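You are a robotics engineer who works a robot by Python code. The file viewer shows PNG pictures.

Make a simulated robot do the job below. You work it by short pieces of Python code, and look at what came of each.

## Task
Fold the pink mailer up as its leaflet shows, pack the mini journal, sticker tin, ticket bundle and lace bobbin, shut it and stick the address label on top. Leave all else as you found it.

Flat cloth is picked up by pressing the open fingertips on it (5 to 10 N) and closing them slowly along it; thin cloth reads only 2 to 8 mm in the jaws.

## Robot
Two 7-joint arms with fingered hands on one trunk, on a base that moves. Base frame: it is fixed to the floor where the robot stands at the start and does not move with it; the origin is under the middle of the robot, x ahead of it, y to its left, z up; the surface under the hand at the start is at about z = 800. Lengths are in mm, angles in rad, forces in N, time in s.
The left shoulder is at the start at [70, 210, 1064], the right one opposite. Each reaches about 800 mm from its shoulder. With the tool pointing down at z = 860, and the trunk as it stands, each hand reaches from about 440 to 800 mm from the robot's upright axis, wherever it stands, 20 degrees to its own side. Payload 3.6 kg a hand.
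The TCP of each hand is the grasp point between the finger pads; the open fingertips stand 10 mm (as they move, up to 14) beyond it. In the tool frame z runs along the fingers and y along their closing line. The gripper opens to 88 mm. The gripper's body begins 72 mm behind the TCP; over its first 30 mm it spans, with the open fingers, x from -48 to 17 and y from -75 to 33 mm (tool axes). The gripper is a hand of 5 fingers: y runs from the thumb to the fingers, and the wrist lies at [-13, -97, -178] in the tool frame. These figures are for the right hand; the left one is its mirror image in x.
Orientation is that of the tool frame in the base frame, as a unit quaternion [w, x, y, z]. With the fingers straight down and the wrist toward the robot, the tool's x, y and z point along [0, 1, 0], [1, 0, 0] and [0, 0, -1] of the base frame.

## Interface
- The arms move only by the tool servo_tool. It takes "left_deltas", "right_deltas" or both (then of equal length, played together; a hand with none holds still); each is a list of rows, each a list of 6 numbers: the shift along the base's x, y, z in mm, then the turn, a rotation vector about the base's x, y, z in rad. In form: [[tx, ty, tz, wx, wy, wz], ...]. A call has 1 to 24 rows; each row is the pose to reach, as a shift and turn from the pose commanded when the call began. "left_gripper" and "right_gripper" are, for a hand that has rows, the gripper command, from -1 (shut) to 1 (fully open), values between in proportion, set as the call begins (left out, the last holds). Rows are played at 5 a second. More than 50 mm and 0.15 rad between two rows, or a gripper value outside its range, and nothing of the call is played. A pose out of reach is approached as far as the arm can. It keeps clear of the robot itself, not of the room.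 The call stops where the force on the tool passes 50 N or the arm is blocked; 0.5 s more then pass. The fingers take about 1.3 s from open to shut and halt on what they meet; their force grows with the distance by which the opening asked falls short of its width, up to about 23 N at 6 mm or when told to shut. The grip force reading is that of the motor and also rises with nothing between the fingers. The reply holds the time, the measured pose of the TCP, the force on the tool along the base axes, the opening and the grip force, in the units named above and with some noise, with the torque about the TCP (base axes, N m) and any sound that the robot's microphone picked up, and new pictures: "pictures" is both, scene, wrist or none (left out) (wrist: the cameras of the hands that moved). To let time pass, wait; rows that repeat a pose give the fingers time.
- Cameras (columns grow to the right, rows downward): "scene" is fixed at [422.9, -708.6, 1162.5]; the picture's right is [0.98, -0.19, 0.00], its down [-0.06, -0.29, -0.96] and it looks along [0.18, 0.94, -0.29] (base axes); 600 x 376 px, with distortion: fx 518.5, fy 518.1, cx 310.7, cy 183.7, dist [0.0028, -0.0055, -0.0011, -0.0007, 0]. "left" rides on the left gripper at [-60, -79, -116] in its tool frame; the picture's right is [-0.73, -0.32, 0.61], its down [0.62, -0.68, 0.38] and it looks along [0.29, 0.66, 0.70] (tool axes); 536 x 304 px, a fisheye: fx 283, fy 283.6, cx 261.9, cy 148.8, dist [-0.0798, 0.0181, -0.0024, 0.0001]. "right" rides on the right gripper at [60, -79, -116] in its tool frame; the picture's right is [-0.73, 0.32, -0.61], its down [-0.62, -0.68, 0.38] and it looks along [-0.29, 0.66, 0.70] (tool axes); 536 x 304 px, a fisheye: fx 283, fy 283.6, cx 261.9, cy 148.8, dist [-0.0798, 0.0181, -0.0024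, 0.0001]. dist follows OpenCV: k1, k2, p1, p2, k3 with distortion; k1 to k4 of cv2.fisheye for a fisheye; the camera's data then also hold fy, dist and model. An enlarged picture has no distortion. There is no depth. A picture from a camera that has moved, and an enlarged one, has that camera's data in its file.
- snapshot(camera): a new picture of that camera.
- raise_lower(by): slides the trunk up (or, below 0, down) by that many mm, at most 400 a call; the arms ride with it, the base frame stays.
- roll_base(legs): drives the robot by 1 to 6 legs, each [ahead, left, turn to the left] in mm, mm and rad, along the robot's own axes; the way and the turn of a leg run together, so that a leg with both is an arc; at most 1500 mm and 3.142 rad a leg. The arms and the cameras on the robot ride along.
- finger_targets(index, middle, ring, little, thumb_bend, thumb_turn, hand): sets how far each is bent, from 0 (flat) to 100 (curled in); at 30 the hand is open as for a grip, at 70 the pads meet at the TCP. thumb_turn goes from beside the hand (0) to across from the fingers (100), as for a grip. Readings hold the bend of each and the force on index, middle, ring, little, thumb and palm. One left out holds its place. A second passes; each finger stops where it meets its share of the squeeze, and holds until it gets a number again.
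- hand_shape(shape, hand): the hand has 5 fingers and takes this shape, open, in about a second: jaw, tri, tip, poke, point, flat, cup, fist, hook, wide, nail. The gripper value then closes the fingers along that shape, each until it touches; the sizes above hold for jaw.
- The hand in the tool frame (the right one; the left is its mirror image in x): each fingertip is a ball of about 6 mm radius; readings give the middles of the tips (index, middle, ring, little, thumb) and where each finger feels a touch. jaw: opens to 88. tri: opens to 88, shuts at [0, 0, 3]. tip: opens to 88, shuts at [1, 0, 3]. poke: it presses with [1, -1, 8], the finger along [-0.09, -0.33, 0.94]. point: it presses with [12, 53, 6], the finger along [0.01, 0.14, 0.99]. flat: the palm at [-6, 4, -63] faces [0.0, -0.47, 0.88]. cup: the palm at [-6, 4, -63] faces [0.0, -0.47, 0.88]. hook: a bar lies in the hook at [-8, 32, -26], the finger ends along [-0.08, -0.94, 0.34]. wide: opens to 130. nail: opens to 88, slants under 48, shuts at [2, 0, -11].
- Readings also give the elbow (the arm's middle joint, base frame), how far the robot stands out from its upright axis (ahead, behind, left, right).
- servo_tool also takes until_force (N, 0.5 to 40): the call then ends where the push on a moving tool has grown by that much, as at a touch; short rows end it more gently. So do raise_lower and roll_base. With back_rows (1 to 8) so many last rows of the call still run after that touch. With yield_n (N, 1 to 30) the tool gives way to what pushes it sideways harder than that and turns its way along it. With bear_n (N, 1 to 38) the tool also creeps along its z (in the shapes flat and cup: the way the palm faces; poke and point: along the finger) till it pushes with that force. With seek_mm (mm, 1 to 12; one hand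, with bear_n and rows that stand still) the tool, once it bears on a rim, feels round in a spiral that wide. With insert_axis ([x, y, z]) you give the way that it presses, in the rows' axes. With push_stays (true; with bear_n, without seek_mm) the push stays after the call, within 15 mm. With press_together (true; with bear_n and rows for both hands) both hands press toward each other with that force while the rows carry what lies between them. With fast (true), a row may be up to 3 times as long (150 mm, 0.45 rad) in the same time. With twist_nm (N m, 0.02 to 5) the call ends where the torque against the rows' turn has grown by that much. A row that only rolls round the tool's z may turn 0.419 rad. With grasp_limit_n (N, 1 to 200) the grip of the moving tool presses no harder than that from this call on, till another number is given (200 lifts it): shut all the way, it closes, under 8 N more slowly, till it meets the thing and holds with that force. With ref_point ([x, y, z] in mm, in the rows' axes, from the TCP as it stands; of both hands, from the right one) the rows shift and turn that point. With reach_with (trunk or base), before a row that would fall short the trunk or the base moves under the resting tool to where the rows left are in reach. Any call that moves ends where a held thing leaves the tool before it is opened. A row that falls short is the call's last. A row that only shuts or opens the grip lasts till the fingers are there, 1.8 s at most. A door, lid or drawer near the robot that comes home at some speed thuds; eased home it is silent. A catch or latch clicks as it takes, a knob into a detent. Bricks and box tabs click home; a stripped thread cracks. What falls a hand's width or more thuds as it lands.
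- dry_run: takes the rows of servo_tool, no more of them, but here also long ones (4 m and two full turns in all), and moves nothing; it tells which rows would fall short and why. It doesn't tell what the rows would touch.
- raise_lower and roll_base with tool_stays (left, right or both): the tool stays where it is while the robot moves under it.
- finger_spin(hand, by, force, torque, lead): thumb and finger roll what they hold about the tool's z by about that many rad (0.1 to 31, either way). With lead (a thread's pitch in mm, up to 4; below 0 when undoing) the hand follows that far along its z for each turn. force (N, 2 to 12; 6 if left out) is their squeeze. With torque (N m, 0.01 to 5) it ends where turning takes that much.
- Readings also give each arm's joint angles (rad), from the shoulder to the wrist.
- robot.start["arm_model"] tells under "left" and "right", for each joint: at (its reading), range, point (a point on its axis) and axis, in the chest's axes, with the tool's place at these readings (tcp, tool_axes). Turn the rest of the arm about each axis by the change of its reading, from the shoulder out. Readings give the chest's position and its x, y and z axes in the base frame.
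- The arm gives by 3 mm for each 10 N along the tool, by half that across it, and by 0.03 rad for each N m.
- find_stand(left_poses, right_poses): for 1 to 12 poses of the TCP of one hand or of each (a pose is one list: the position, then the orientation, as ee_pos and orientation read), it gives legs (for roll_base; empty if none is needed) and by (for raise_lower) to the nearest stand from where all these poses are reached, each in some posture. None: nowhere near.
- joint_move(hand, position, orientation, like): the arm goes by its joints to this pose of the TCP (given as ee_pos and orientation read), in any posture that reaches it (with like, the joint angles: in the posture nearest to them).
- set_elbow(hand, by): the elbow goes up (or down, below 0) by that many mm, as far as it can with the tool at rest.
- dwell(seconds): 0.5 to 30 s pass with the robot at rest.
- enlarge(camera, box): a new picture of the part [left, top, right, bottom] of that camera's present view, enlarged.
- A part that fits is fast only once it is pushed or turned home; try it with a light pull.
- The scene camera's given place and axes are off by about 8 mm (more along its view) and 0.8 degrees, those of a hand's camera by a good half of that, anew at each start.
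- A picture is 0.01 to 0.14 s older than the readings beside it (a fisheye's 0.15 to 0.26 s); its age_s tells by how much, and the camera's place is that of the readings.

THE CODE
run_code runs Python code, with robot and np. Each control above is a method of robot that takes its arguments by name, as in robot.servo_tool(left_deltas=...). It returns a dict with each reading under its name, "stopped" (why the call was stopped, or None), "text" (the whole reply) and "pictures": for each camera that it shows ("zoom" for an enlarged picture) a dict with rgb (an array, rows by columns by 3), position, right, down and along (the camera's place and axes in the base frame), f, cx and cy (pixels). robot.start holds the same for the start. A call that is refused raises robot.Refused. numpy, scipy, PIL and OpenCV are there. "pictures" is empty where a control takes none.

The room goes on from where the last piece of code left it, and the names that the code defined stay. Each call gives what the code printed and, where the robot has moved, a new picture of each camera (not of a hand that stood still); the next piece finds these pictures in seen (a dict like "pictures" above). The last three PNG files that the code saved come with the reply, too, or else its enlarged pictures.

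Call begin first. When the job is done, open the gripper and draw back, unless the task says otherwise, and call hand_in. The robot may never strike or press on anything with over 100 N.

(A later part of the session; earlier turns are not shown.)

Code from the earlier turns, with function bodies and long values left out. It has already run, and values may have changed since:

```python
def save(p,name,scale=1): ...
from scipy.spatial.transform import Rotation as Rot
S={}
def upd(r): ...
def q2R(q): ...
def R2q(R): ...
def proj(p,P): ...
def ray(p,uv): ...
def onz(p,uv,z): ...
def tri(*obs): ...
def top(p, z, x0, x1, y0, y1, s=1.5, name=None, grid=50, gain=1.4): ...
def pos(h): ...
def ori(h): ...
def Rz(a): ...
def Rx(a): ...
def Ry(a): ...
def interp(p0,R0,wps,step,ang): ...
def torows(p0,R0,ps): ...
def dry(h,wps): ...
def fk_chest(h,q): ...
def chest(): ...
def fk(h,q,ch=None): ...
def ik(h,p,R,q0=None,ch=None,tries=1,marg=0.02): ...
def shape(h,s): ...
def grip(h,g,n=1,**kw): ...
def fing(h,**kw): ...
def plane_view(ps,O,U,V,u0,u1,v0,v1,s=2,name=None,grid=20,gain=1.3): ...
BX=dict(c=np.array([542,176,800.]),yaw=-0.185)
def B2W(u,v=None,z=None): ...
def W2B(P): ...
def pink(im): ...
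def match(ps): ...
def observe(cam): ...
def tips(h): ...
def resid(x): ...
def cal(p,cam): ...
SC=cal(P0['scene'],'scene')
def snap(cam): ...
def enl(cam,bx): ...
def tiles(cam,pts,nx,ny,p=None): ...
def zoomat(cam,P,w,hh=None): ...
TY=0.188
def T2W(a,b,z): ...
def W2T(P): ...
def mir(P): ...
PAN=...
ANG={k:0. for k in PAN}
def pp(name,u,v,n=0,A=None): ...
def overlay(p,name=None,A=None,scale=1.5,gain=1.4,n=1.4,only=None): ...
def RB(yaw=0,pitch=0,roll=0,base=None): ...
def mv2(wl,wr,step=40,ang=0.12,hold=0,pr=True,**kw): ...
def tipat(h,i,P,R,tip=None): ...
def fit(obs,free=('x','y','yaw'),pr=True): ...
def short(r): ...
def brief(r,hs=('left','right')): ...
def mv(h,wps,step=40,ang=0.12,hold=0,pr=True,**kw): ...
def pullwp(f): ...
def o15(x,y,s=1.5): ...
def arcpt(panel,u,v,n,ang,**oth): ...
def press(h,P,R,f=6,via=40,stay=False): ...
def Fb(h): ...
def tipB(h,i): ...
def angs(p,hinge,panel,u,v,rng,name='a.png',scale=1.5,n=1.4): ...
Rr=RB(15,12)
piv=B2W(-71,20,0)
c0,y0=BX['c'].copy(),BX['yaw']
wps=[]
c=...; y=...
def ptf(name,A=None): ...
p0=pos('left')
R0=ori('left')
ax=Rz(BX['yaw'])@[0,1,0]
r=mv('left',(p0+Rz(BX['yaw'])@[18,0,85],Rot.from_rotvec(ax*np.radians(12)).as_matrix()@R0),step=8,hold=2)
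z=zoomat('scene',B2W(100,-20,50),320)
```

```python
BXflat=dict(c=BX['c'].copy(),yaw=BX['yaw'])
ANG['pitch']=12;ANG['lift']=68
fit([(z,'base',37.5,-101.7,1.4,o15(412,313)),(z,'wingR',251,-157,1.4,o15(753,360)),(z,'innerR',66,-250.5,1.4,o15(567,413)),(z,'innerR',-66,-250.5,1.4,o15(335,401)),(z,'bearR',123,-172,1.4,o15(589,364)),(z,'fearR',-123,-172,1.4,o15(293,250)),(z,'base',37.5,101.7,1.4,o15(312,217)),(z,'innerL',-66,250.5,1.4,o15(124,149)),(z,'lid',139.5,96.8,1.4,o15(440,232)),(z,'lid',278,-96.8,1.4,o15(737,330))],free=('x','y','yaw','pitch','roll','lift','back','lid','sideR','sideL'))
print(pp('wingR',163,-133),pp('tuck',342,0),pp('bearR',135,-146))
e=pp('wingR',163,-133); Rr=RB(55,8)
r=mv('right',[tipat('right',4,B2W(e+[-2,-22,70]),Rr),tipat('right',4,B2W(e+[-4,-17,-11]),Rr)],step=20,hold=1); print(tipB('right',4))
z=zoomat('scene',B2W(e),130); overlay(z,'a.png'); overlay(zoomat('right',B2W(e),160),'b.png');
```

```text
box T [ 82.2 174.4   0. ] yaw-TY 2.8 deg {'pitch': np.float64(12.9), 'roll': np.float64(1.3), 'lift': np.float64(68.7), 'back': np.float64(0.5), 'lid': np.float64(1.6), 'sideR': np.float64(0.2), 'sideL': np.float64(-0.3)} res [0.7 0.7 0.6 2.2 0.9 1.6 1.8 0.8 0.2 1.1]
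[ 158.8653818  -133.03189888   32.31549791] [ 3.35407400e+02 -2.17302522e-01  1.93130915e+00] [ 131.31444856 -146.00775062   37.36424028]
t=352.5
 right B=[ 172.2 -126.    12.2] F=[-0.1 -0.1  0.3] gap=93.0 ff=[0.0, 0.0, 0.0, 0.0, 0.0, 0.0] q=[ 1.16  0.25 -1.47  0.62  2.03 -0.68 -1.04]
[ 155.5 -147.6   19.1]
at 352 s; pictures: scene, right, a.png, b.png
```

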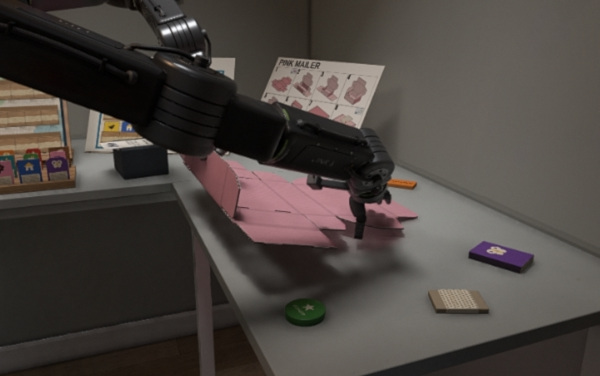

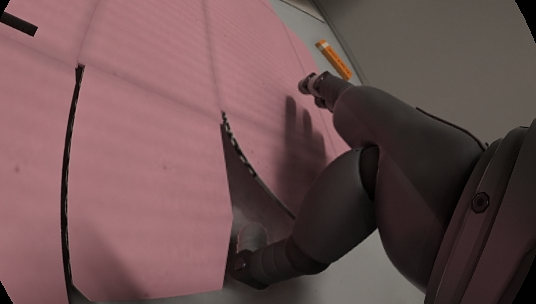

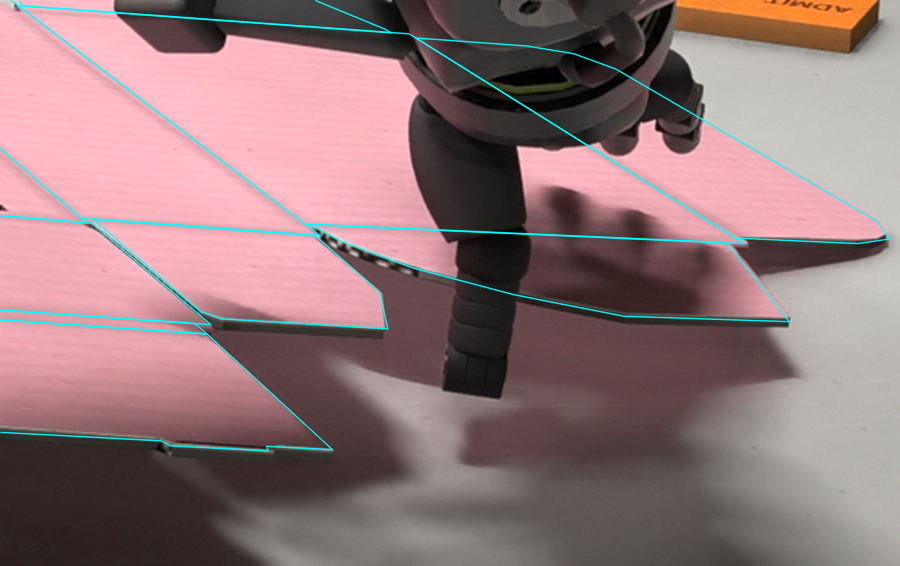

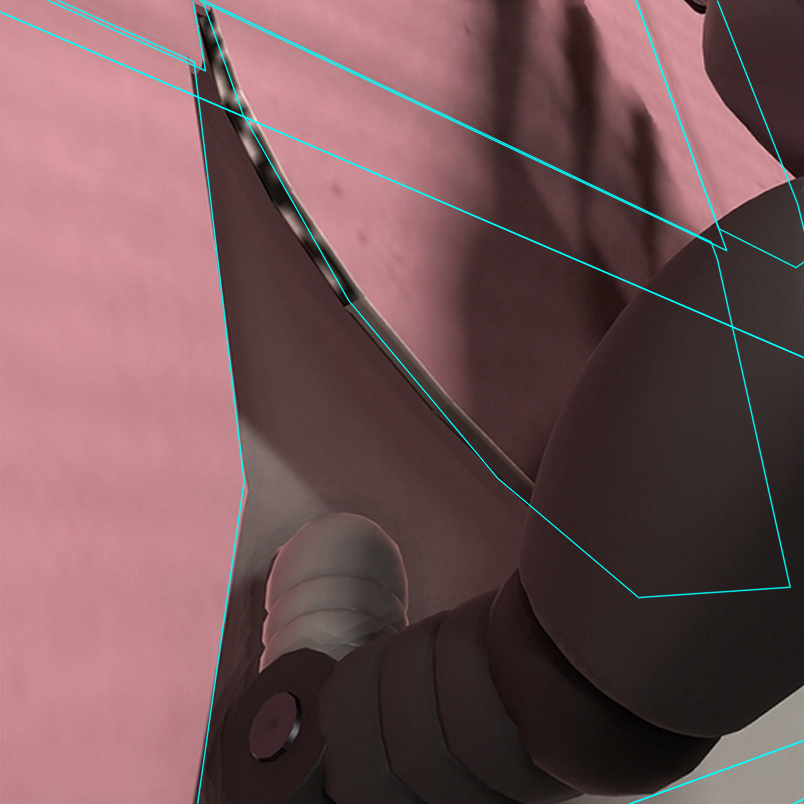

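```python
e=pp('wingR',168,-126.5); print(e, W2B(pos('left')))
r=mv('right',[tipat('right',4,B2W(e[0],e[1],14),Rr)],step=5,hold=1); print(tipB('right',4))
pl=W2B(pos('left'))
r=mv('left',(B2W(pl[0]-20,pl[1],53),RB(0,-6,-8)),step=7,hold=2); brief(r)
z=zoomat('scene',B2W(80,-20,30),320); 
BX['c']=B2W(-4,0,0); ANG.update(pitch=-3,roll=-2,lift=8,back=0,lid=0,sideR=0,sideL=0)
overlay(z,'a.png'); overlay(zoomat('right',B2W(e),160),'b.png');
```

```text
[ 163.81074687 -126.53778953   31.52815556] [-57.9292513   15.80028686 137.9       ]
t=354.3
 right B=[ 181.2 -105.7    8.4] F=[0.3 0.2 0.6] gap=93.0 ff=[0.0, 0.0, 0.1, 0.1, 0.0, 0.0] q=[ 1.15  0.11 -1.42  0.4   2.06 -0.72 -1.14]
[ 164.5 -127.4   15.3]
t=358.1
 left B=[-77.   15.2  53.1] F=[-0.2 -0.7 -0.4] gap=0.2 ff=[3.2, 3.0, 1.5, 0.1, 7.7, 0.0] q=[ 1.54  0.55 -2.14  2.18  0.57 -1.2   2.08]
t=358.1
 left B=[-77.   15.2  53.1] F=[-0.2 -0.7 -0.4] gap=0.2 ff=[3.2, 3.0, 1.5, 0.1, 7.7, 0.0] q=[ 1.54  0.55 -2.14  2.18  0.57 -1.2   2.08]
 right B=[ 180.3 -106.     7.6] F=[ 0.3  1.1 -0.3] gap=93.0 ff=[0.0, 0.0, 0.0, 0.1, 0.0, 0.0] q=[ 1.16  0.13 -1.47  0.44  2.09 -0.71 -1.12]
at 358 s; pictures: scene, right, left, a.png, b.png
```

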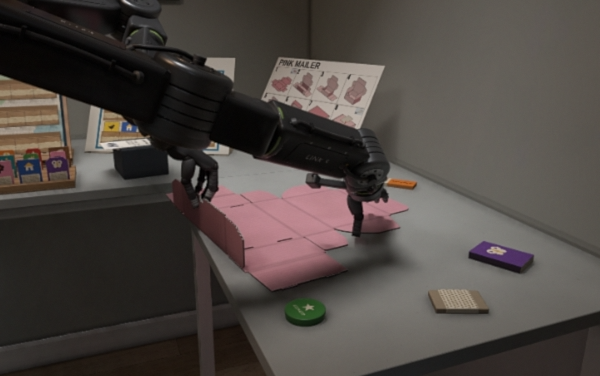

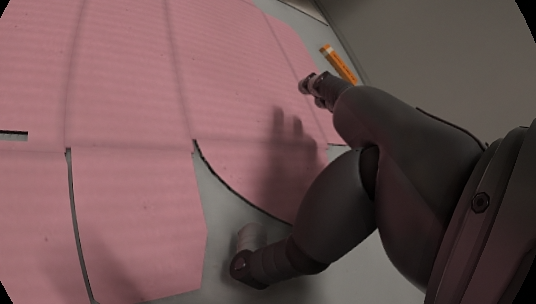

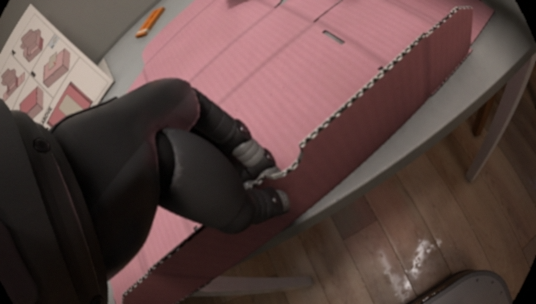

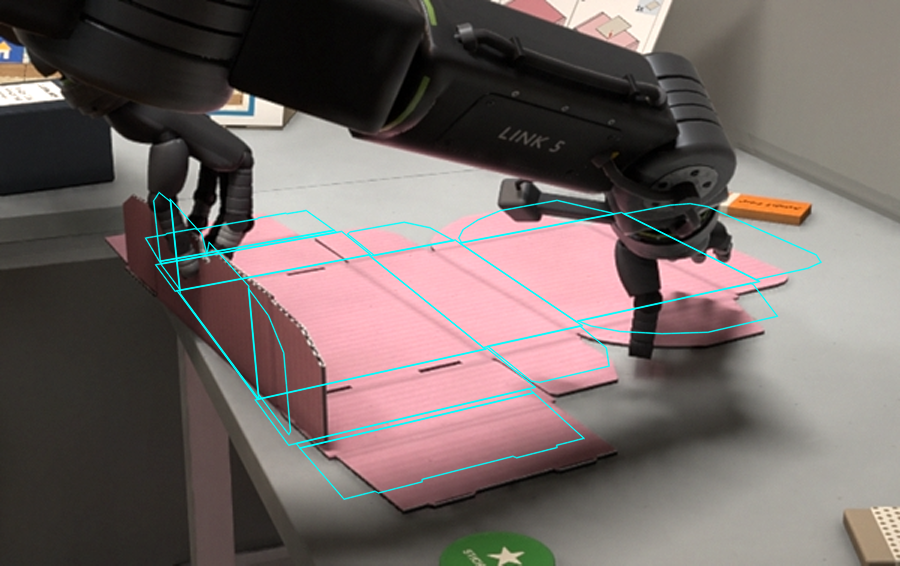

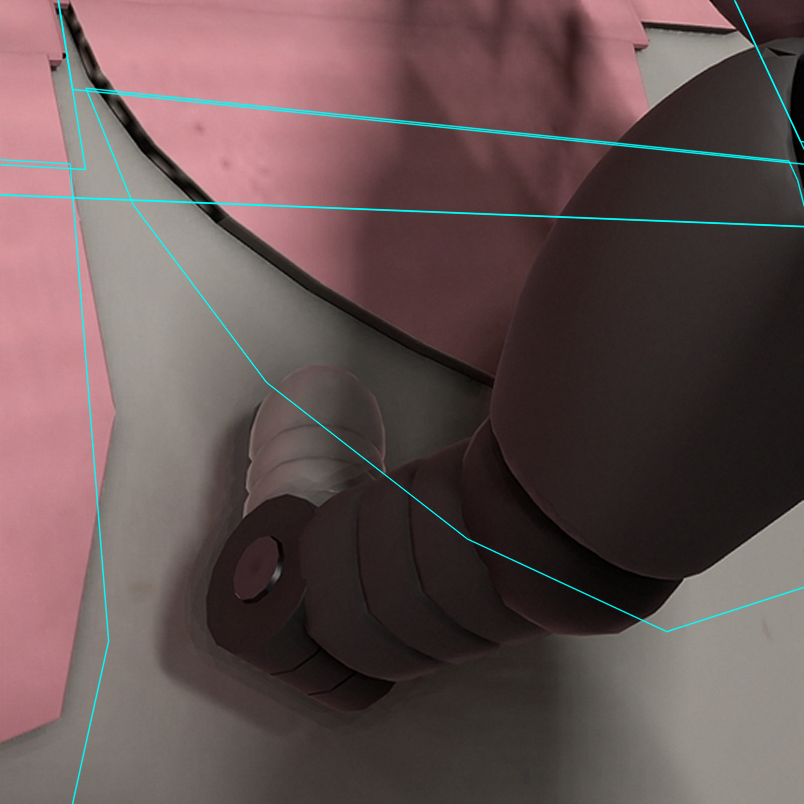

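```python
ANG.update(pitch=0,roll=0,lift=0); BX['yaw']=TY+0.16
fit([(z,'base',37.5,-101.7,1.4,o15(440,366)),(z,'wingR',251,-157,1.4,o15(764,330)),(z,'innerR',66,-250.5,1.4,o15(616,451)),(z,'innerR',-66,-250.5,1.4,o15(403,508)),(z,'bearR',123,-172,1.4,o15(618,378)),(z,'fearR',-123,-172,1.4,o15(326,365)),(z,'base',37.5,101.7,1.4,o15(306,271)),(z,'innerL',-66,250.5,1.4,o15(106,237))],free=('x','y','yaw','front'))
o,d_=ray(SC,(58,67))
for b in(600,650,700,750):
    t=(b-W2T(o)[1])/(Rz(TY).T@d_)[1]; print(np.round(W2T(o+t*d_)))
r=mv('right',[(pos('right')+Rz(TY)@[-10,-20,80],None),(B2W(100,-240,130),None)],pr=False)
r=upd(robot.roll_base(legs=[[30,-15,0.2]],tool_stays='both')); brief(r); print(W2T(np.r_[S['robot x, y, heading'][:2],0]),S['robot x, y, heading'],S['chest position'],W2T(S['left_elbow']))
```

```text
box T [ 77.4 181.7   0. ] yaw-TY 9.6 deg {'front': np.float64(89.9)} res [0.1 0.5 1.1 1.  0.4 0.2 0.2 0.7]
[-221.  600.  266.]
[-224.  650.  262.]
[-227.  700.  258.]
[-231.  750.  255.]
t=363.0
 left B=[-72.3  13.9  52.3] F=[ 0.4 -0.7 -0.2] gap=1.2 ff=[4.6, 3.5, 0.0, 0.0, 7.7, 0.0] q=[ 1.51  0.36 -2.11  2.13  0.59 -1.17  2.02]
 right B=[  98.9 -243.5  128.9] F=[-0.3 -0.2 -0.5] gap=93.0 ff=[0.0, 0.0, 0.1, 0.0, 0.0, 0.0] q=[ 1.36  1.16 -1.64  1.66  1.84 -0.58 -0.54]
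[-382.27221352  115.37753148 -800.        ] [28.9, 41.9, 0.386] [35.9, 41.6, 1202.6] [-81.87414872 479.24615155 372.1       ]
at 363 s; pictures: scene, right, left
```

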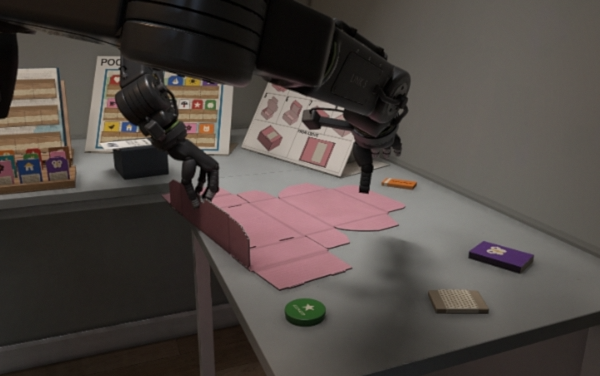

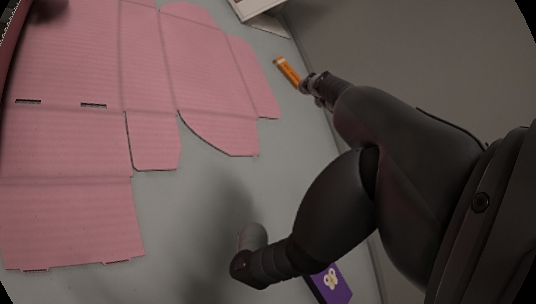

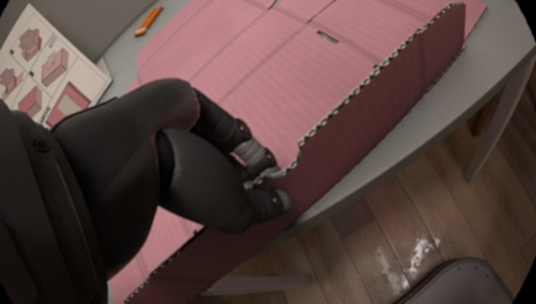

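```python
p0=pos('left'); 
r=mv('left',(p0,RB(-17,-6,-8)),pr=False); R0=ori('left'); ax=Rz(BX['yaw'])@[0,1,0]
r=mv('left',(p0+Rz(BX['yaw'])@[18,0,85],Rot.from_rotvec(ax*np.radians(12)).as_matrix()@R0),step=8,hold=2)
BXflat=dict(c=BX['c'].copy(),yaw=BX['yaw'])
BX['c']=B2W(7,0,0); ANG.update(pitch=12.9,roll=1.3,lift=68.7)
z=zoomat('scene',B2W(100,-20,50),320); overlay(z,'a.png');
```

```text
t=367.0
 left B=[-54.   13.5 135.9] F=[ 1.5 -0.7  0. ] gap=0.6 ff=[6.1, 2.5, 0.0, 0.0, 8.8, 0.1] q=[ 1.8   0.43 -2.06  2.06  1.22 -0.88  1.53]
at 367 s; pictures: scene, left, a.png
```

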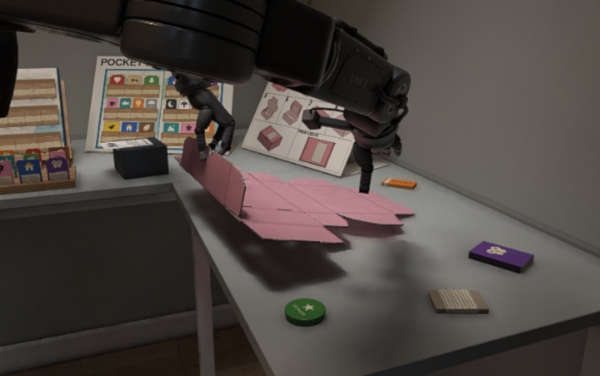

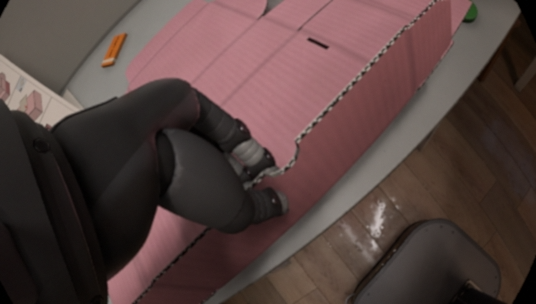

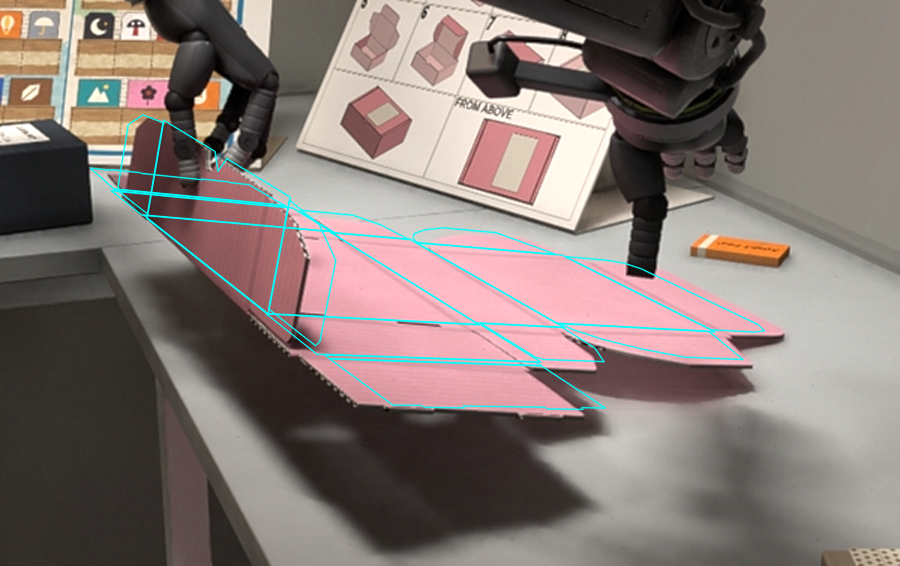

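```python
fit([(z,'base',37.5,-101.7,1.4,o15(419,323)),(z,'wingR',251,-157,1.4,o15(752,365)),(z,'innerR',66,-250.5,1.4,o15(584,413)),(z,'innerR',-66,-250.5,1.4,o15(359,404)),(z,'bearR',123,-172,1.4,o15(596,369)),(z,'fearR',-123,-172,1.4,o15(309,258)),(z,'innerL',-66,250.5,1.4,o15(108,173)),(z,'lid',278,-96.8,1.4,o15(731,337))],free=('x','y','yaw','pitch','roll','lift'))
e=pp('wingR',166,-136); Rr=RB(58,20); print(e)
r=mv('right',[tipat('right',4,B2W(e+[0,-26,70]),Rr),tipat('right',4,B2W(e[0]-2,e[1]-20,16),Rr)],step=20,hold=1); print(tipB('right',4))
e=pp('wingR',171,-128)
r=mv('right',[tipat('right',4,B2W(e[0],e[1],16),Rr)],step=5,hold=1); print(tipB('right',4))
overlay(zoomat('scene',B2W(e),130),'a.png'); overlay(zoomat('right',B2W(e),160),'b.png');
```

```text
box T [ 81.7 174.3   0. ] yaw-TY 5.5 deg {'pitch': np.float64(12.2), 'roll': np.float64(0.1), 'lift': np.float64(69.3)} res [0.9 0.6 1.2 1.6 2.2 0.8 0.3 1.5]
[ 162.46751872 -136.00259505   35.22379569]
t=369.8
 right B=[ 176.  -131.1   16.2] F=[-0.   0.3  0.4] gap=93.0 ff=[0.0, 0.0, 0.0, 0.0, 0.0, 0.0] q=[ 0.94  0.7  -1.3   1.1   2.22 -0.51 -1.25]
[ 160.1 -154.3   17.2]
t=371.4
 right B=[ 185.3 -106.4   14.8] F=[-0.3  0.2 -0.9] gap=93.0 ff=[0.0, 0.1, 0.1, 0.1, 0.1, 0.1] q=[ 0.96  0.63 -1.31  1.04  2.2  -0.51 -1.22]
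[ 169.6 -129.8   15.9]
at 371 s; pictures: scene, right, a.png, b.png
```

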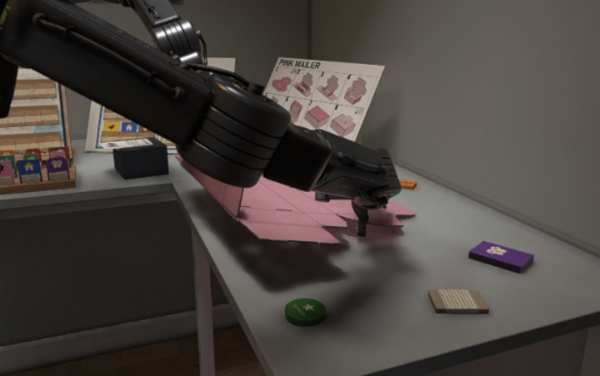

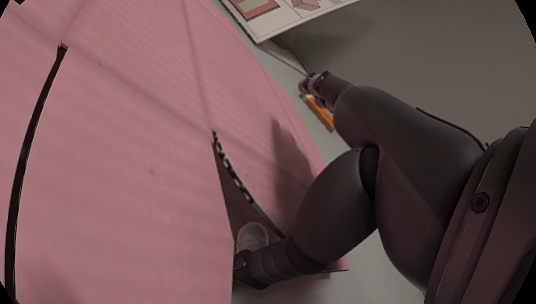

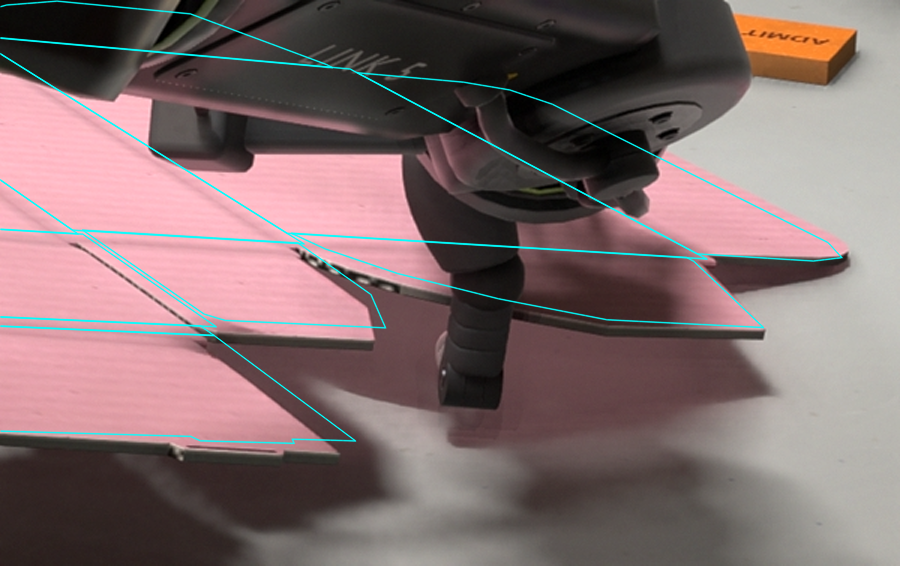

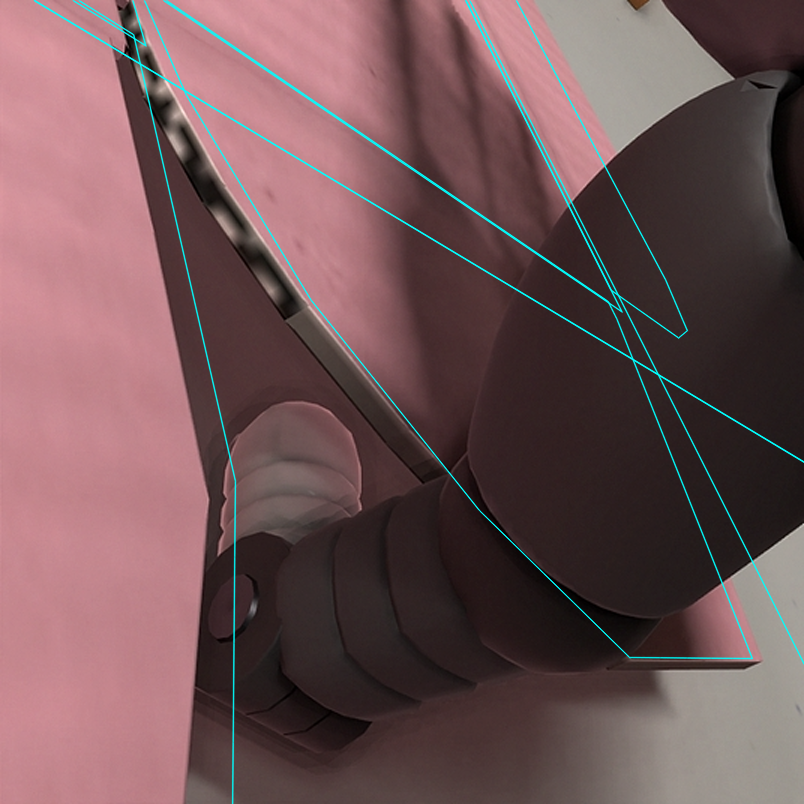

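```python
pl=W2B(pos('left')); print(pl); R1=ori('left'); ax=Rz(BX['yaw'])@[0,1,0]
r=mv('left',(B2W(pl[0]-10,pl[1],pl[2]-45),Rot.from_rotvec(-ax*np.radians(6)).as_matrix()@R1),step=7,hold=2); brief(r,('right',))
save(zoomat('right',tips('right')[4],160),'a.png')
r=mv('left',(B2W(pl[0]-19,pl[1],53),Rot.from_rotvec(-ax*np.radians(13)).as_matrix()@R1),step=7,hold=2); brief(r,('right',))
save(zoomat('right',tips('right')[4],160),'b.png')
z=zoomat('scene',B2W(80,-20,30),320); save(z,'c.png',1.5)
```

```text
[-58.44968439  18.52805025 137.2       ]
t=373.2
 left B=[-68.   19.1  91.8] F=[ 0.2  0.3 -1. ] gap=0.1 ff=[5.3, 2.5, 0.1, 0.1, 7.9, 0.0] q=[ 1.69  0.42 -2.12  2.12  0.87 -0.92  1.74]
t=373.2
 right B=[ 185.4 -106.    15. ] F=[ 0.1 -0.8  0.6] gap=92.6 ff=[0.1, 0.0, 0.0, 0.0, 0.3, 0.1] q=[ 0.97  0.64 -1.32  1.05  2.19 -0.51 -1.21]
t=375.0
 left B=[-79.6  17.5  52.7] F=[ 0.3 -0.9  1.8] gap=0.1 ff=[5.4, 3.1, 0.1, 0.0, 8.0, 0.1] q=[ 1.54  0.41 -2.15  2.15  0.53 -1.04  1.9 ]
t=375.0
 right B=[ 185.3 -106.2   14.9] F=[0.3 0.  0. ] gap=92.6 ff=[0.0, 0.1, 0.1, 0.0, 0.6, 0.1] q=[ 0.97  0.64 -1.32  1.05  2.2  -0.51 -1.21]
at 375 s; pictures: scene, left, a.png, b.png, c.png
```

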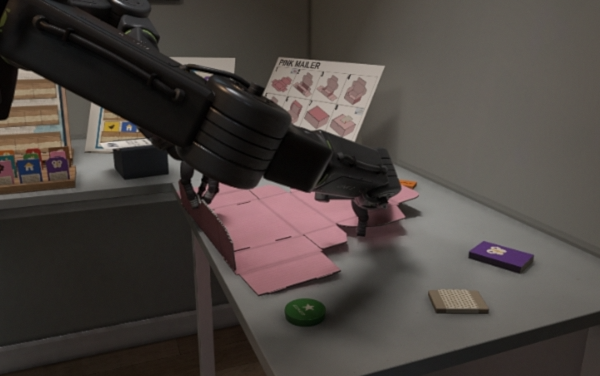

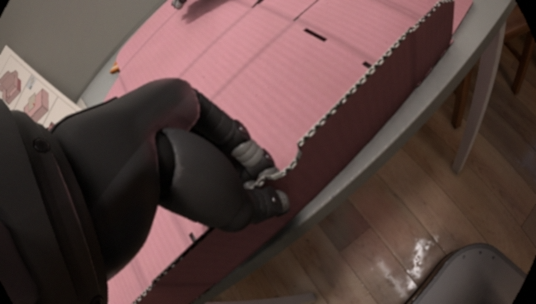

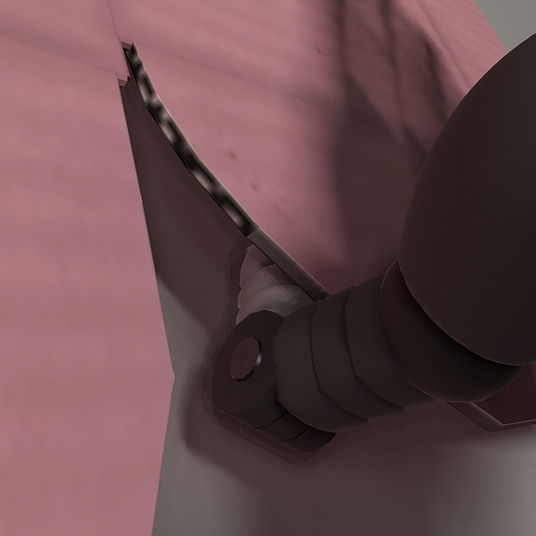

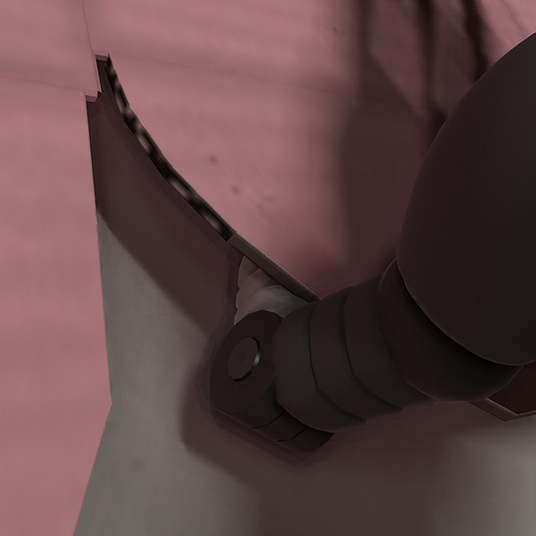

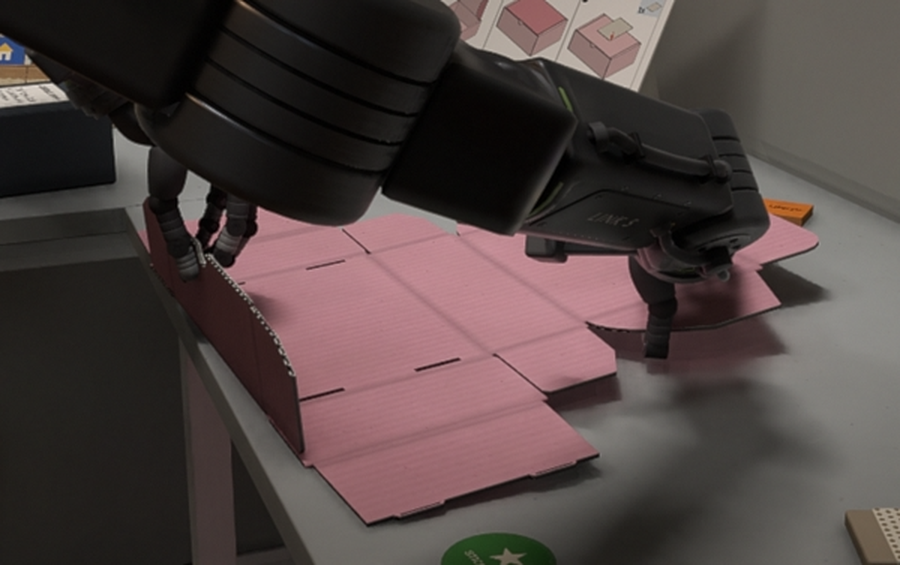

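```python
ANG.update(pitch=-4,roll=0,lift=6)
fit([(z,'base',37.5,-101.7,1.4,o15(438,365)),(z,'base',-37.5,-101.7,1.4,o15(322,394)),(z,'base',37.5,101.7,1.4,o15(325,265)),(z,'wingR',251,-157,1.4,o15(780,303)),(z,'innerR',66,-250.5,1.4,o15(599,455)),(z,'innerR',-66,-250.5,1.4,o15(366,522)),(z,'bearR',123,-172,1.4,o15(616,371)),(z,'fearR',-123,-172,1.4,o15(295,376))],free=('x','y','yaw','pitch','roll','lift','front'))
grip('left',0.0,2)
r=mv('left',(pos('left')+[0,0,60],None),step=15,pr=False)
r=mv('left',(B2W(-10,20,130),RB(-85,0.8)),pr=False)
shape('left','wide'); grip('left',1,2)
save(zoomat('right',tips('right')[4],160),'a.png')
press('left',B2W(5,5,8),RB(-85,0.8),16,via=60)
save(zoomat('right',tips('right')[4],160),'b.png'); brief(r,('right',))
z=zoomat('scene',B2W(80,-20,30),320); ANG.update(pitch=0,roll=0,lift=0,back=12); overlay(z,'c.png');
```

```text
box T [ 79.3 173.    0. ] yaw-TY 4.5 deg {'pitch': np.float64(-5.7), 'roll': np.float64(-0.1), 'lift': np.float64(5.4), 'front': np.float64(90.3)} res [1.1 1.6 0.8 2.5 2.9 1.5 1.8 0.7]
t=387.3
 left B=[ 4.3  3.2 -4.4] F=[-1.1  1.6 11.1] gap=130.0 ff=[0.1, 4.4, 0.0, 0.0, 7.0, 0.0] q=[ 1.54  0.22 -2.34  1.43 -0.52  0.31  1.87]
t=381.4
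 right B=[ 188.7 -102.3   14.6] F=[ 0.3  0.7 -3. ] gap=93.3 ff=[0.0, 0.0, 0.0, 0.0, 1.9, 0.0] q=[ 0.98  0.64 -1.35  1.04  2.24 -0.49 -1.24]
at 387 s; pictures: scene, left, a.png, b.png, c.png
```

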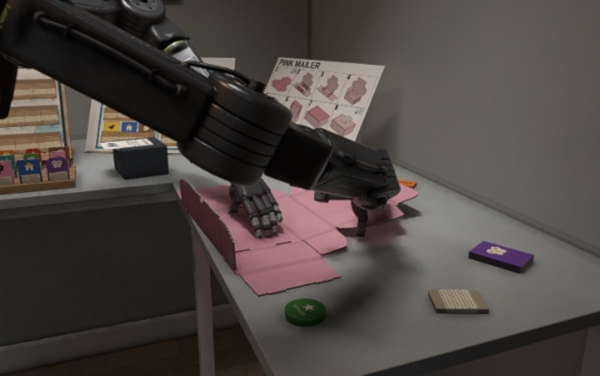

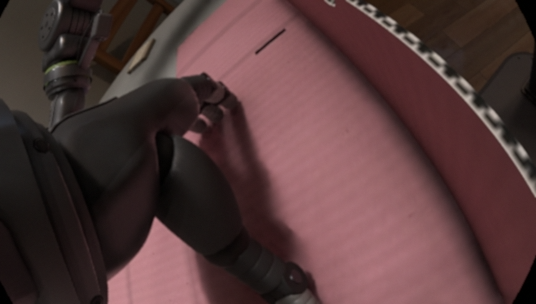

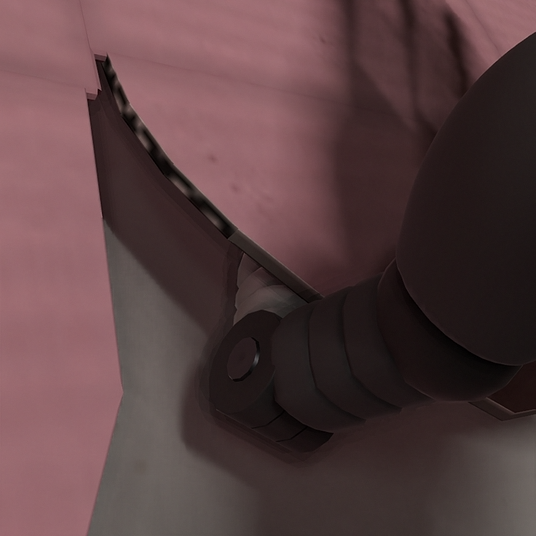

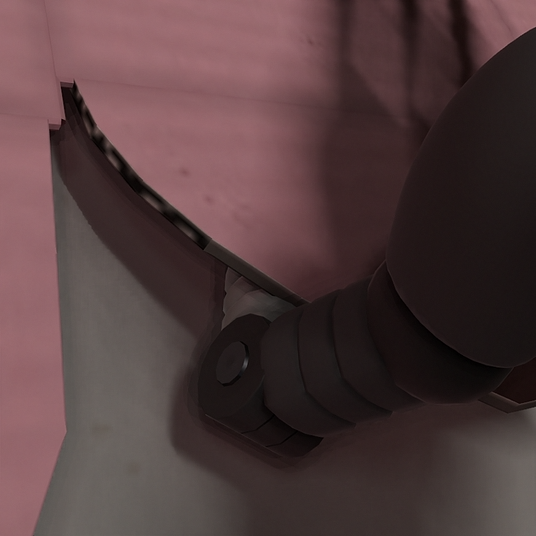

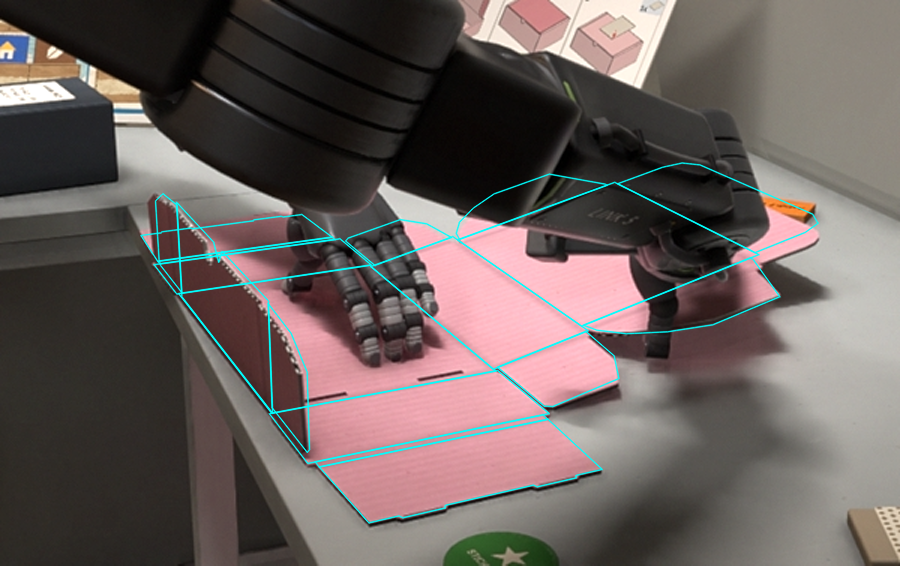

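```python
r=mv('left',(pos('left'),None),hold=4,bear_n=16)
t0_=W2B(tips('right')[4]); R0=ori('right'); tipR=S['right_fingertips'][4]; H0=np.array([71.3,0,1.4]); print(t0_)
def RyB(a): return Rz(BX['yaw'])@Ry(np.radians(a))@Rz(BX['yaw']).T
def backwp(a,ah,dv=0):
    return tipat('right',4,B2W(H0+Ry(-np.radians(a))@(t0_-H0)+[0,dv,0]),RyB(-ah)@R0,tipR)
for a0,a1 in((0,12),(12,24),(24,35)):
    r=mv('right',[backwp(a,a*0.8,a/20) for a in np.linspace(a0,a1,4)[1:]],step=8,ang=0.06,hold=2,pr=False); print(a1,Fb('right'),S['right_finger forces'],Fb('left'),S['right_joint angles'])
save(zoomat('right',tips('right')[4],160),'b.png')
z=zoomat('scene',B2W(80,-20,60),320); ANG.update(back=45); overlay(z,'c.png');
```

```text
t=388.8
 left B=[ 4.6  3.3 -4.5] F=[-1.4  3.4 16. ] gap=130.0 ff=[0.0, 9.1, 0.1, 0.0, 7.7, 0.0] q=[ 1.54  0.22 -2.33  1.43 -0.52  0.31  1.87]
[ 171.73501198 -126.26826981   16.57582078]
12 [ 1.1 -0.5 -2.7] [0.1, 0.0, 0.1, 0.0, 3.0, 0.0] [-1.7  2.5 16.6] [0.932, 0.73, -1.312, 1.248, 2.18, -0.332, -1.288]
24 [ 1.4 -0.3 -2.2] [0.0, 0.0, 0.0, 0.1, 3.2, 0.0] [-2.3  2.5 17. ] [0.857, 0.808, -1.248, 1.422, 2.129, -0.195, -1.368]
35 [ 1.9 -1.3 -2.7] [0.0, 0.0, 0.1, 0.1, 3.1, 0.1] [-2.   1.9 17.6] [0.742, 0.853, -1.138, 1.557, 2.07, -0.096, -1.471]
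at 393 s; pictures: scene, right, b.png, c.png
```

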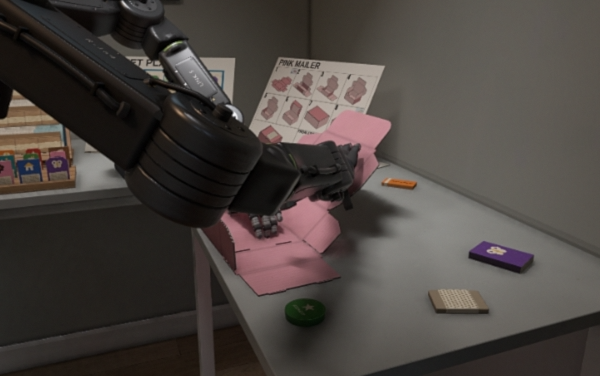

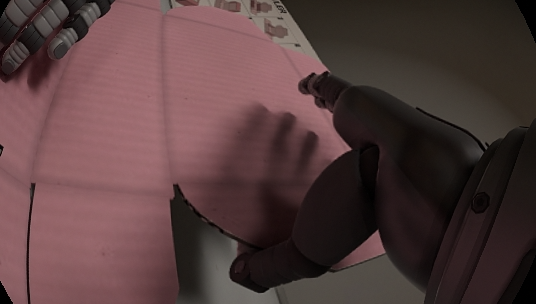

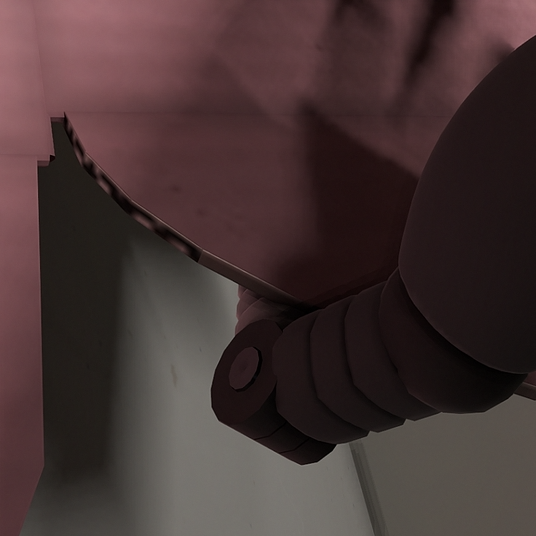

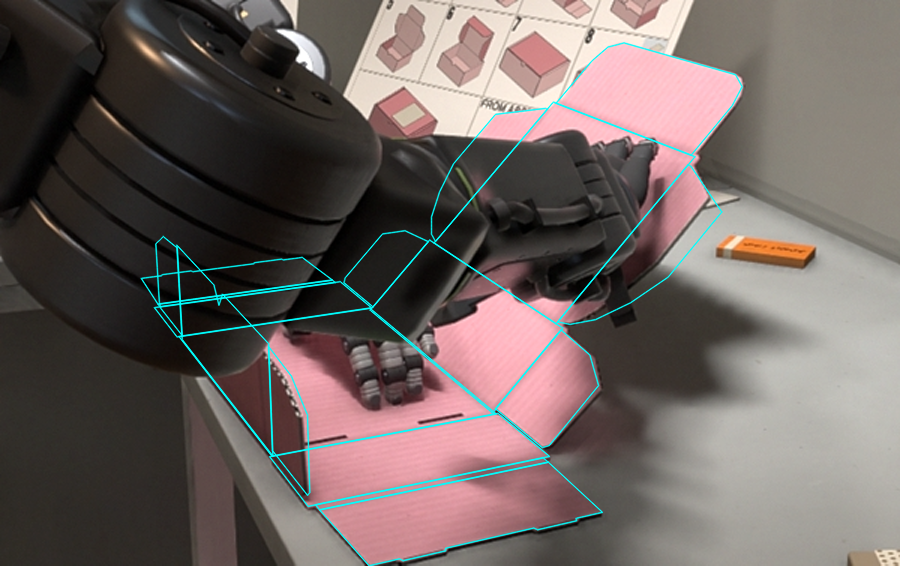

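```python
print(W2T(S['right_elbow']))
for a0,a1 in((35,48),(48,60)):
    r=mv('right',[backwp(a,a-7-(a-35)*0.2,a/20) for a in np.linspace(a0,a1,4)[1:]],step=8,ang=0.06,hold=2,pr=False); print(a1,Fb('right'),S['right_finger forces'],Fb('left'),S['right_joint angles'],W2T(S['right_elbow']))
save(zoomat('right',tips('right')[4],160),'b.png')
z=zoomat('scene',B2W(80,-20,80),320); ANG.update(back=70); overlay(z,'c.png');
```

```text
[ -69.41808134 -255.73214499  248.2       ]
48 [ 2.  -2.  -1.8] [0.0, 0.0, 0.0, 0.1, 3.1, 0.0] [-1.5  2.6 16.5] [0.515, 0.843, -0.897, 1.681, 1.976, -0.058, -1.634] [-104.82308943 -261.51707386  218.        ]
60 [ 2.6 -2.2 -0.7] [0.1, 0.0, 0.0, 0.1, 3.3, 0.0] [-1.8  1.3 18.1] [0.216, 0.698, -0.536, 1.756, 1.984, -0.171, -1.977] [-156.55950355 -240.78247828  168.2       ]
at 395 s; pictures: scene, right, b.png, c.png
```

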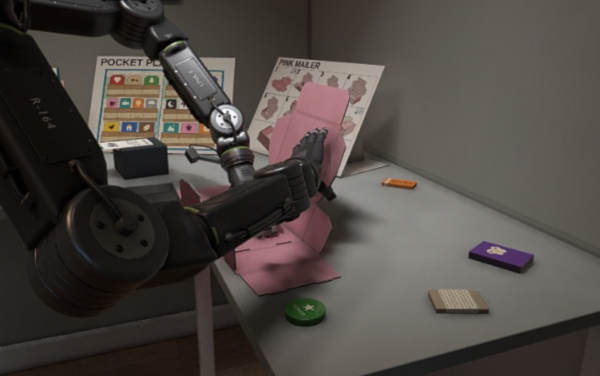

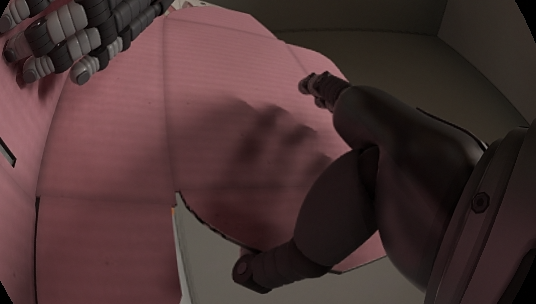

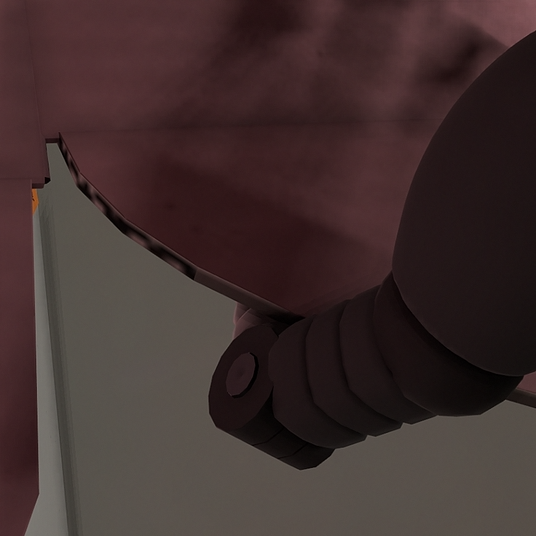

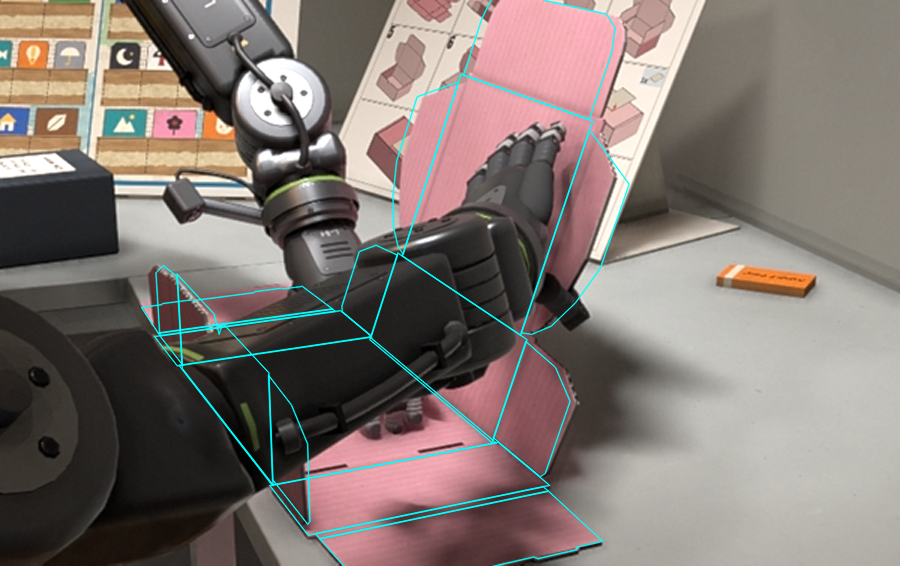

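```python
r=mv('right',[backwp(a,a-7-max(0,a-35)*0.2,a/20) for a in np.linspace(60,29,6)[1:]],step=10,ang=0.08,hold=1); print(W2T(S['right_elbow']))
r=mv('right',(pos('right')+Rz(BX['yaw'])@[-5,-45,-3],None),step=8)
r=mv('right',(B2W(60,-290,150),RB(60,0))); print(W2T(S['right_elbow']))
z=zoomat('scene',B2W(80,-20,80),320); ANG.update(back=47); overlay(z,'c.png');
```

```text
t=398.5
 right B=[166.8 -99.4  68.9] F=[0.5 0.6 0. ] gap=93.2 ff=[0.1, 0.0, 0.0, 0.0, 0.8, 0.1] q=[ 0.83  0.83 -1.23  1.48  2.07 -0.16 -1.35]
[ -54.84431975 -245.47517307  258.4       ]
t=400.3
 right B=[ 162.9 -146.    66.7] F=[ 0.1 -0.   0.7] gap=93.1 ff=[0.1, 0.0, 0.0, 0.0, 0.0, 0.1] q=[ 0.7   0.89 -1.05  1.48  2.21 -0.27 -1.55]
t=402.2
 right B=[  57.1 -288.6  149.1] F=[ 0.3  1.  -0.1] gap=93.1 ff=[0.0, 0.0, 0.0, 0.0, 0.0, 0.0] q=[ 1.31  1.36 -1.49  1.78  1.87 -0.86 -0.68]
[-120.61041126 -347.17581813  378.7       ]
at 402 s; pictures: scene, right, c.png
```

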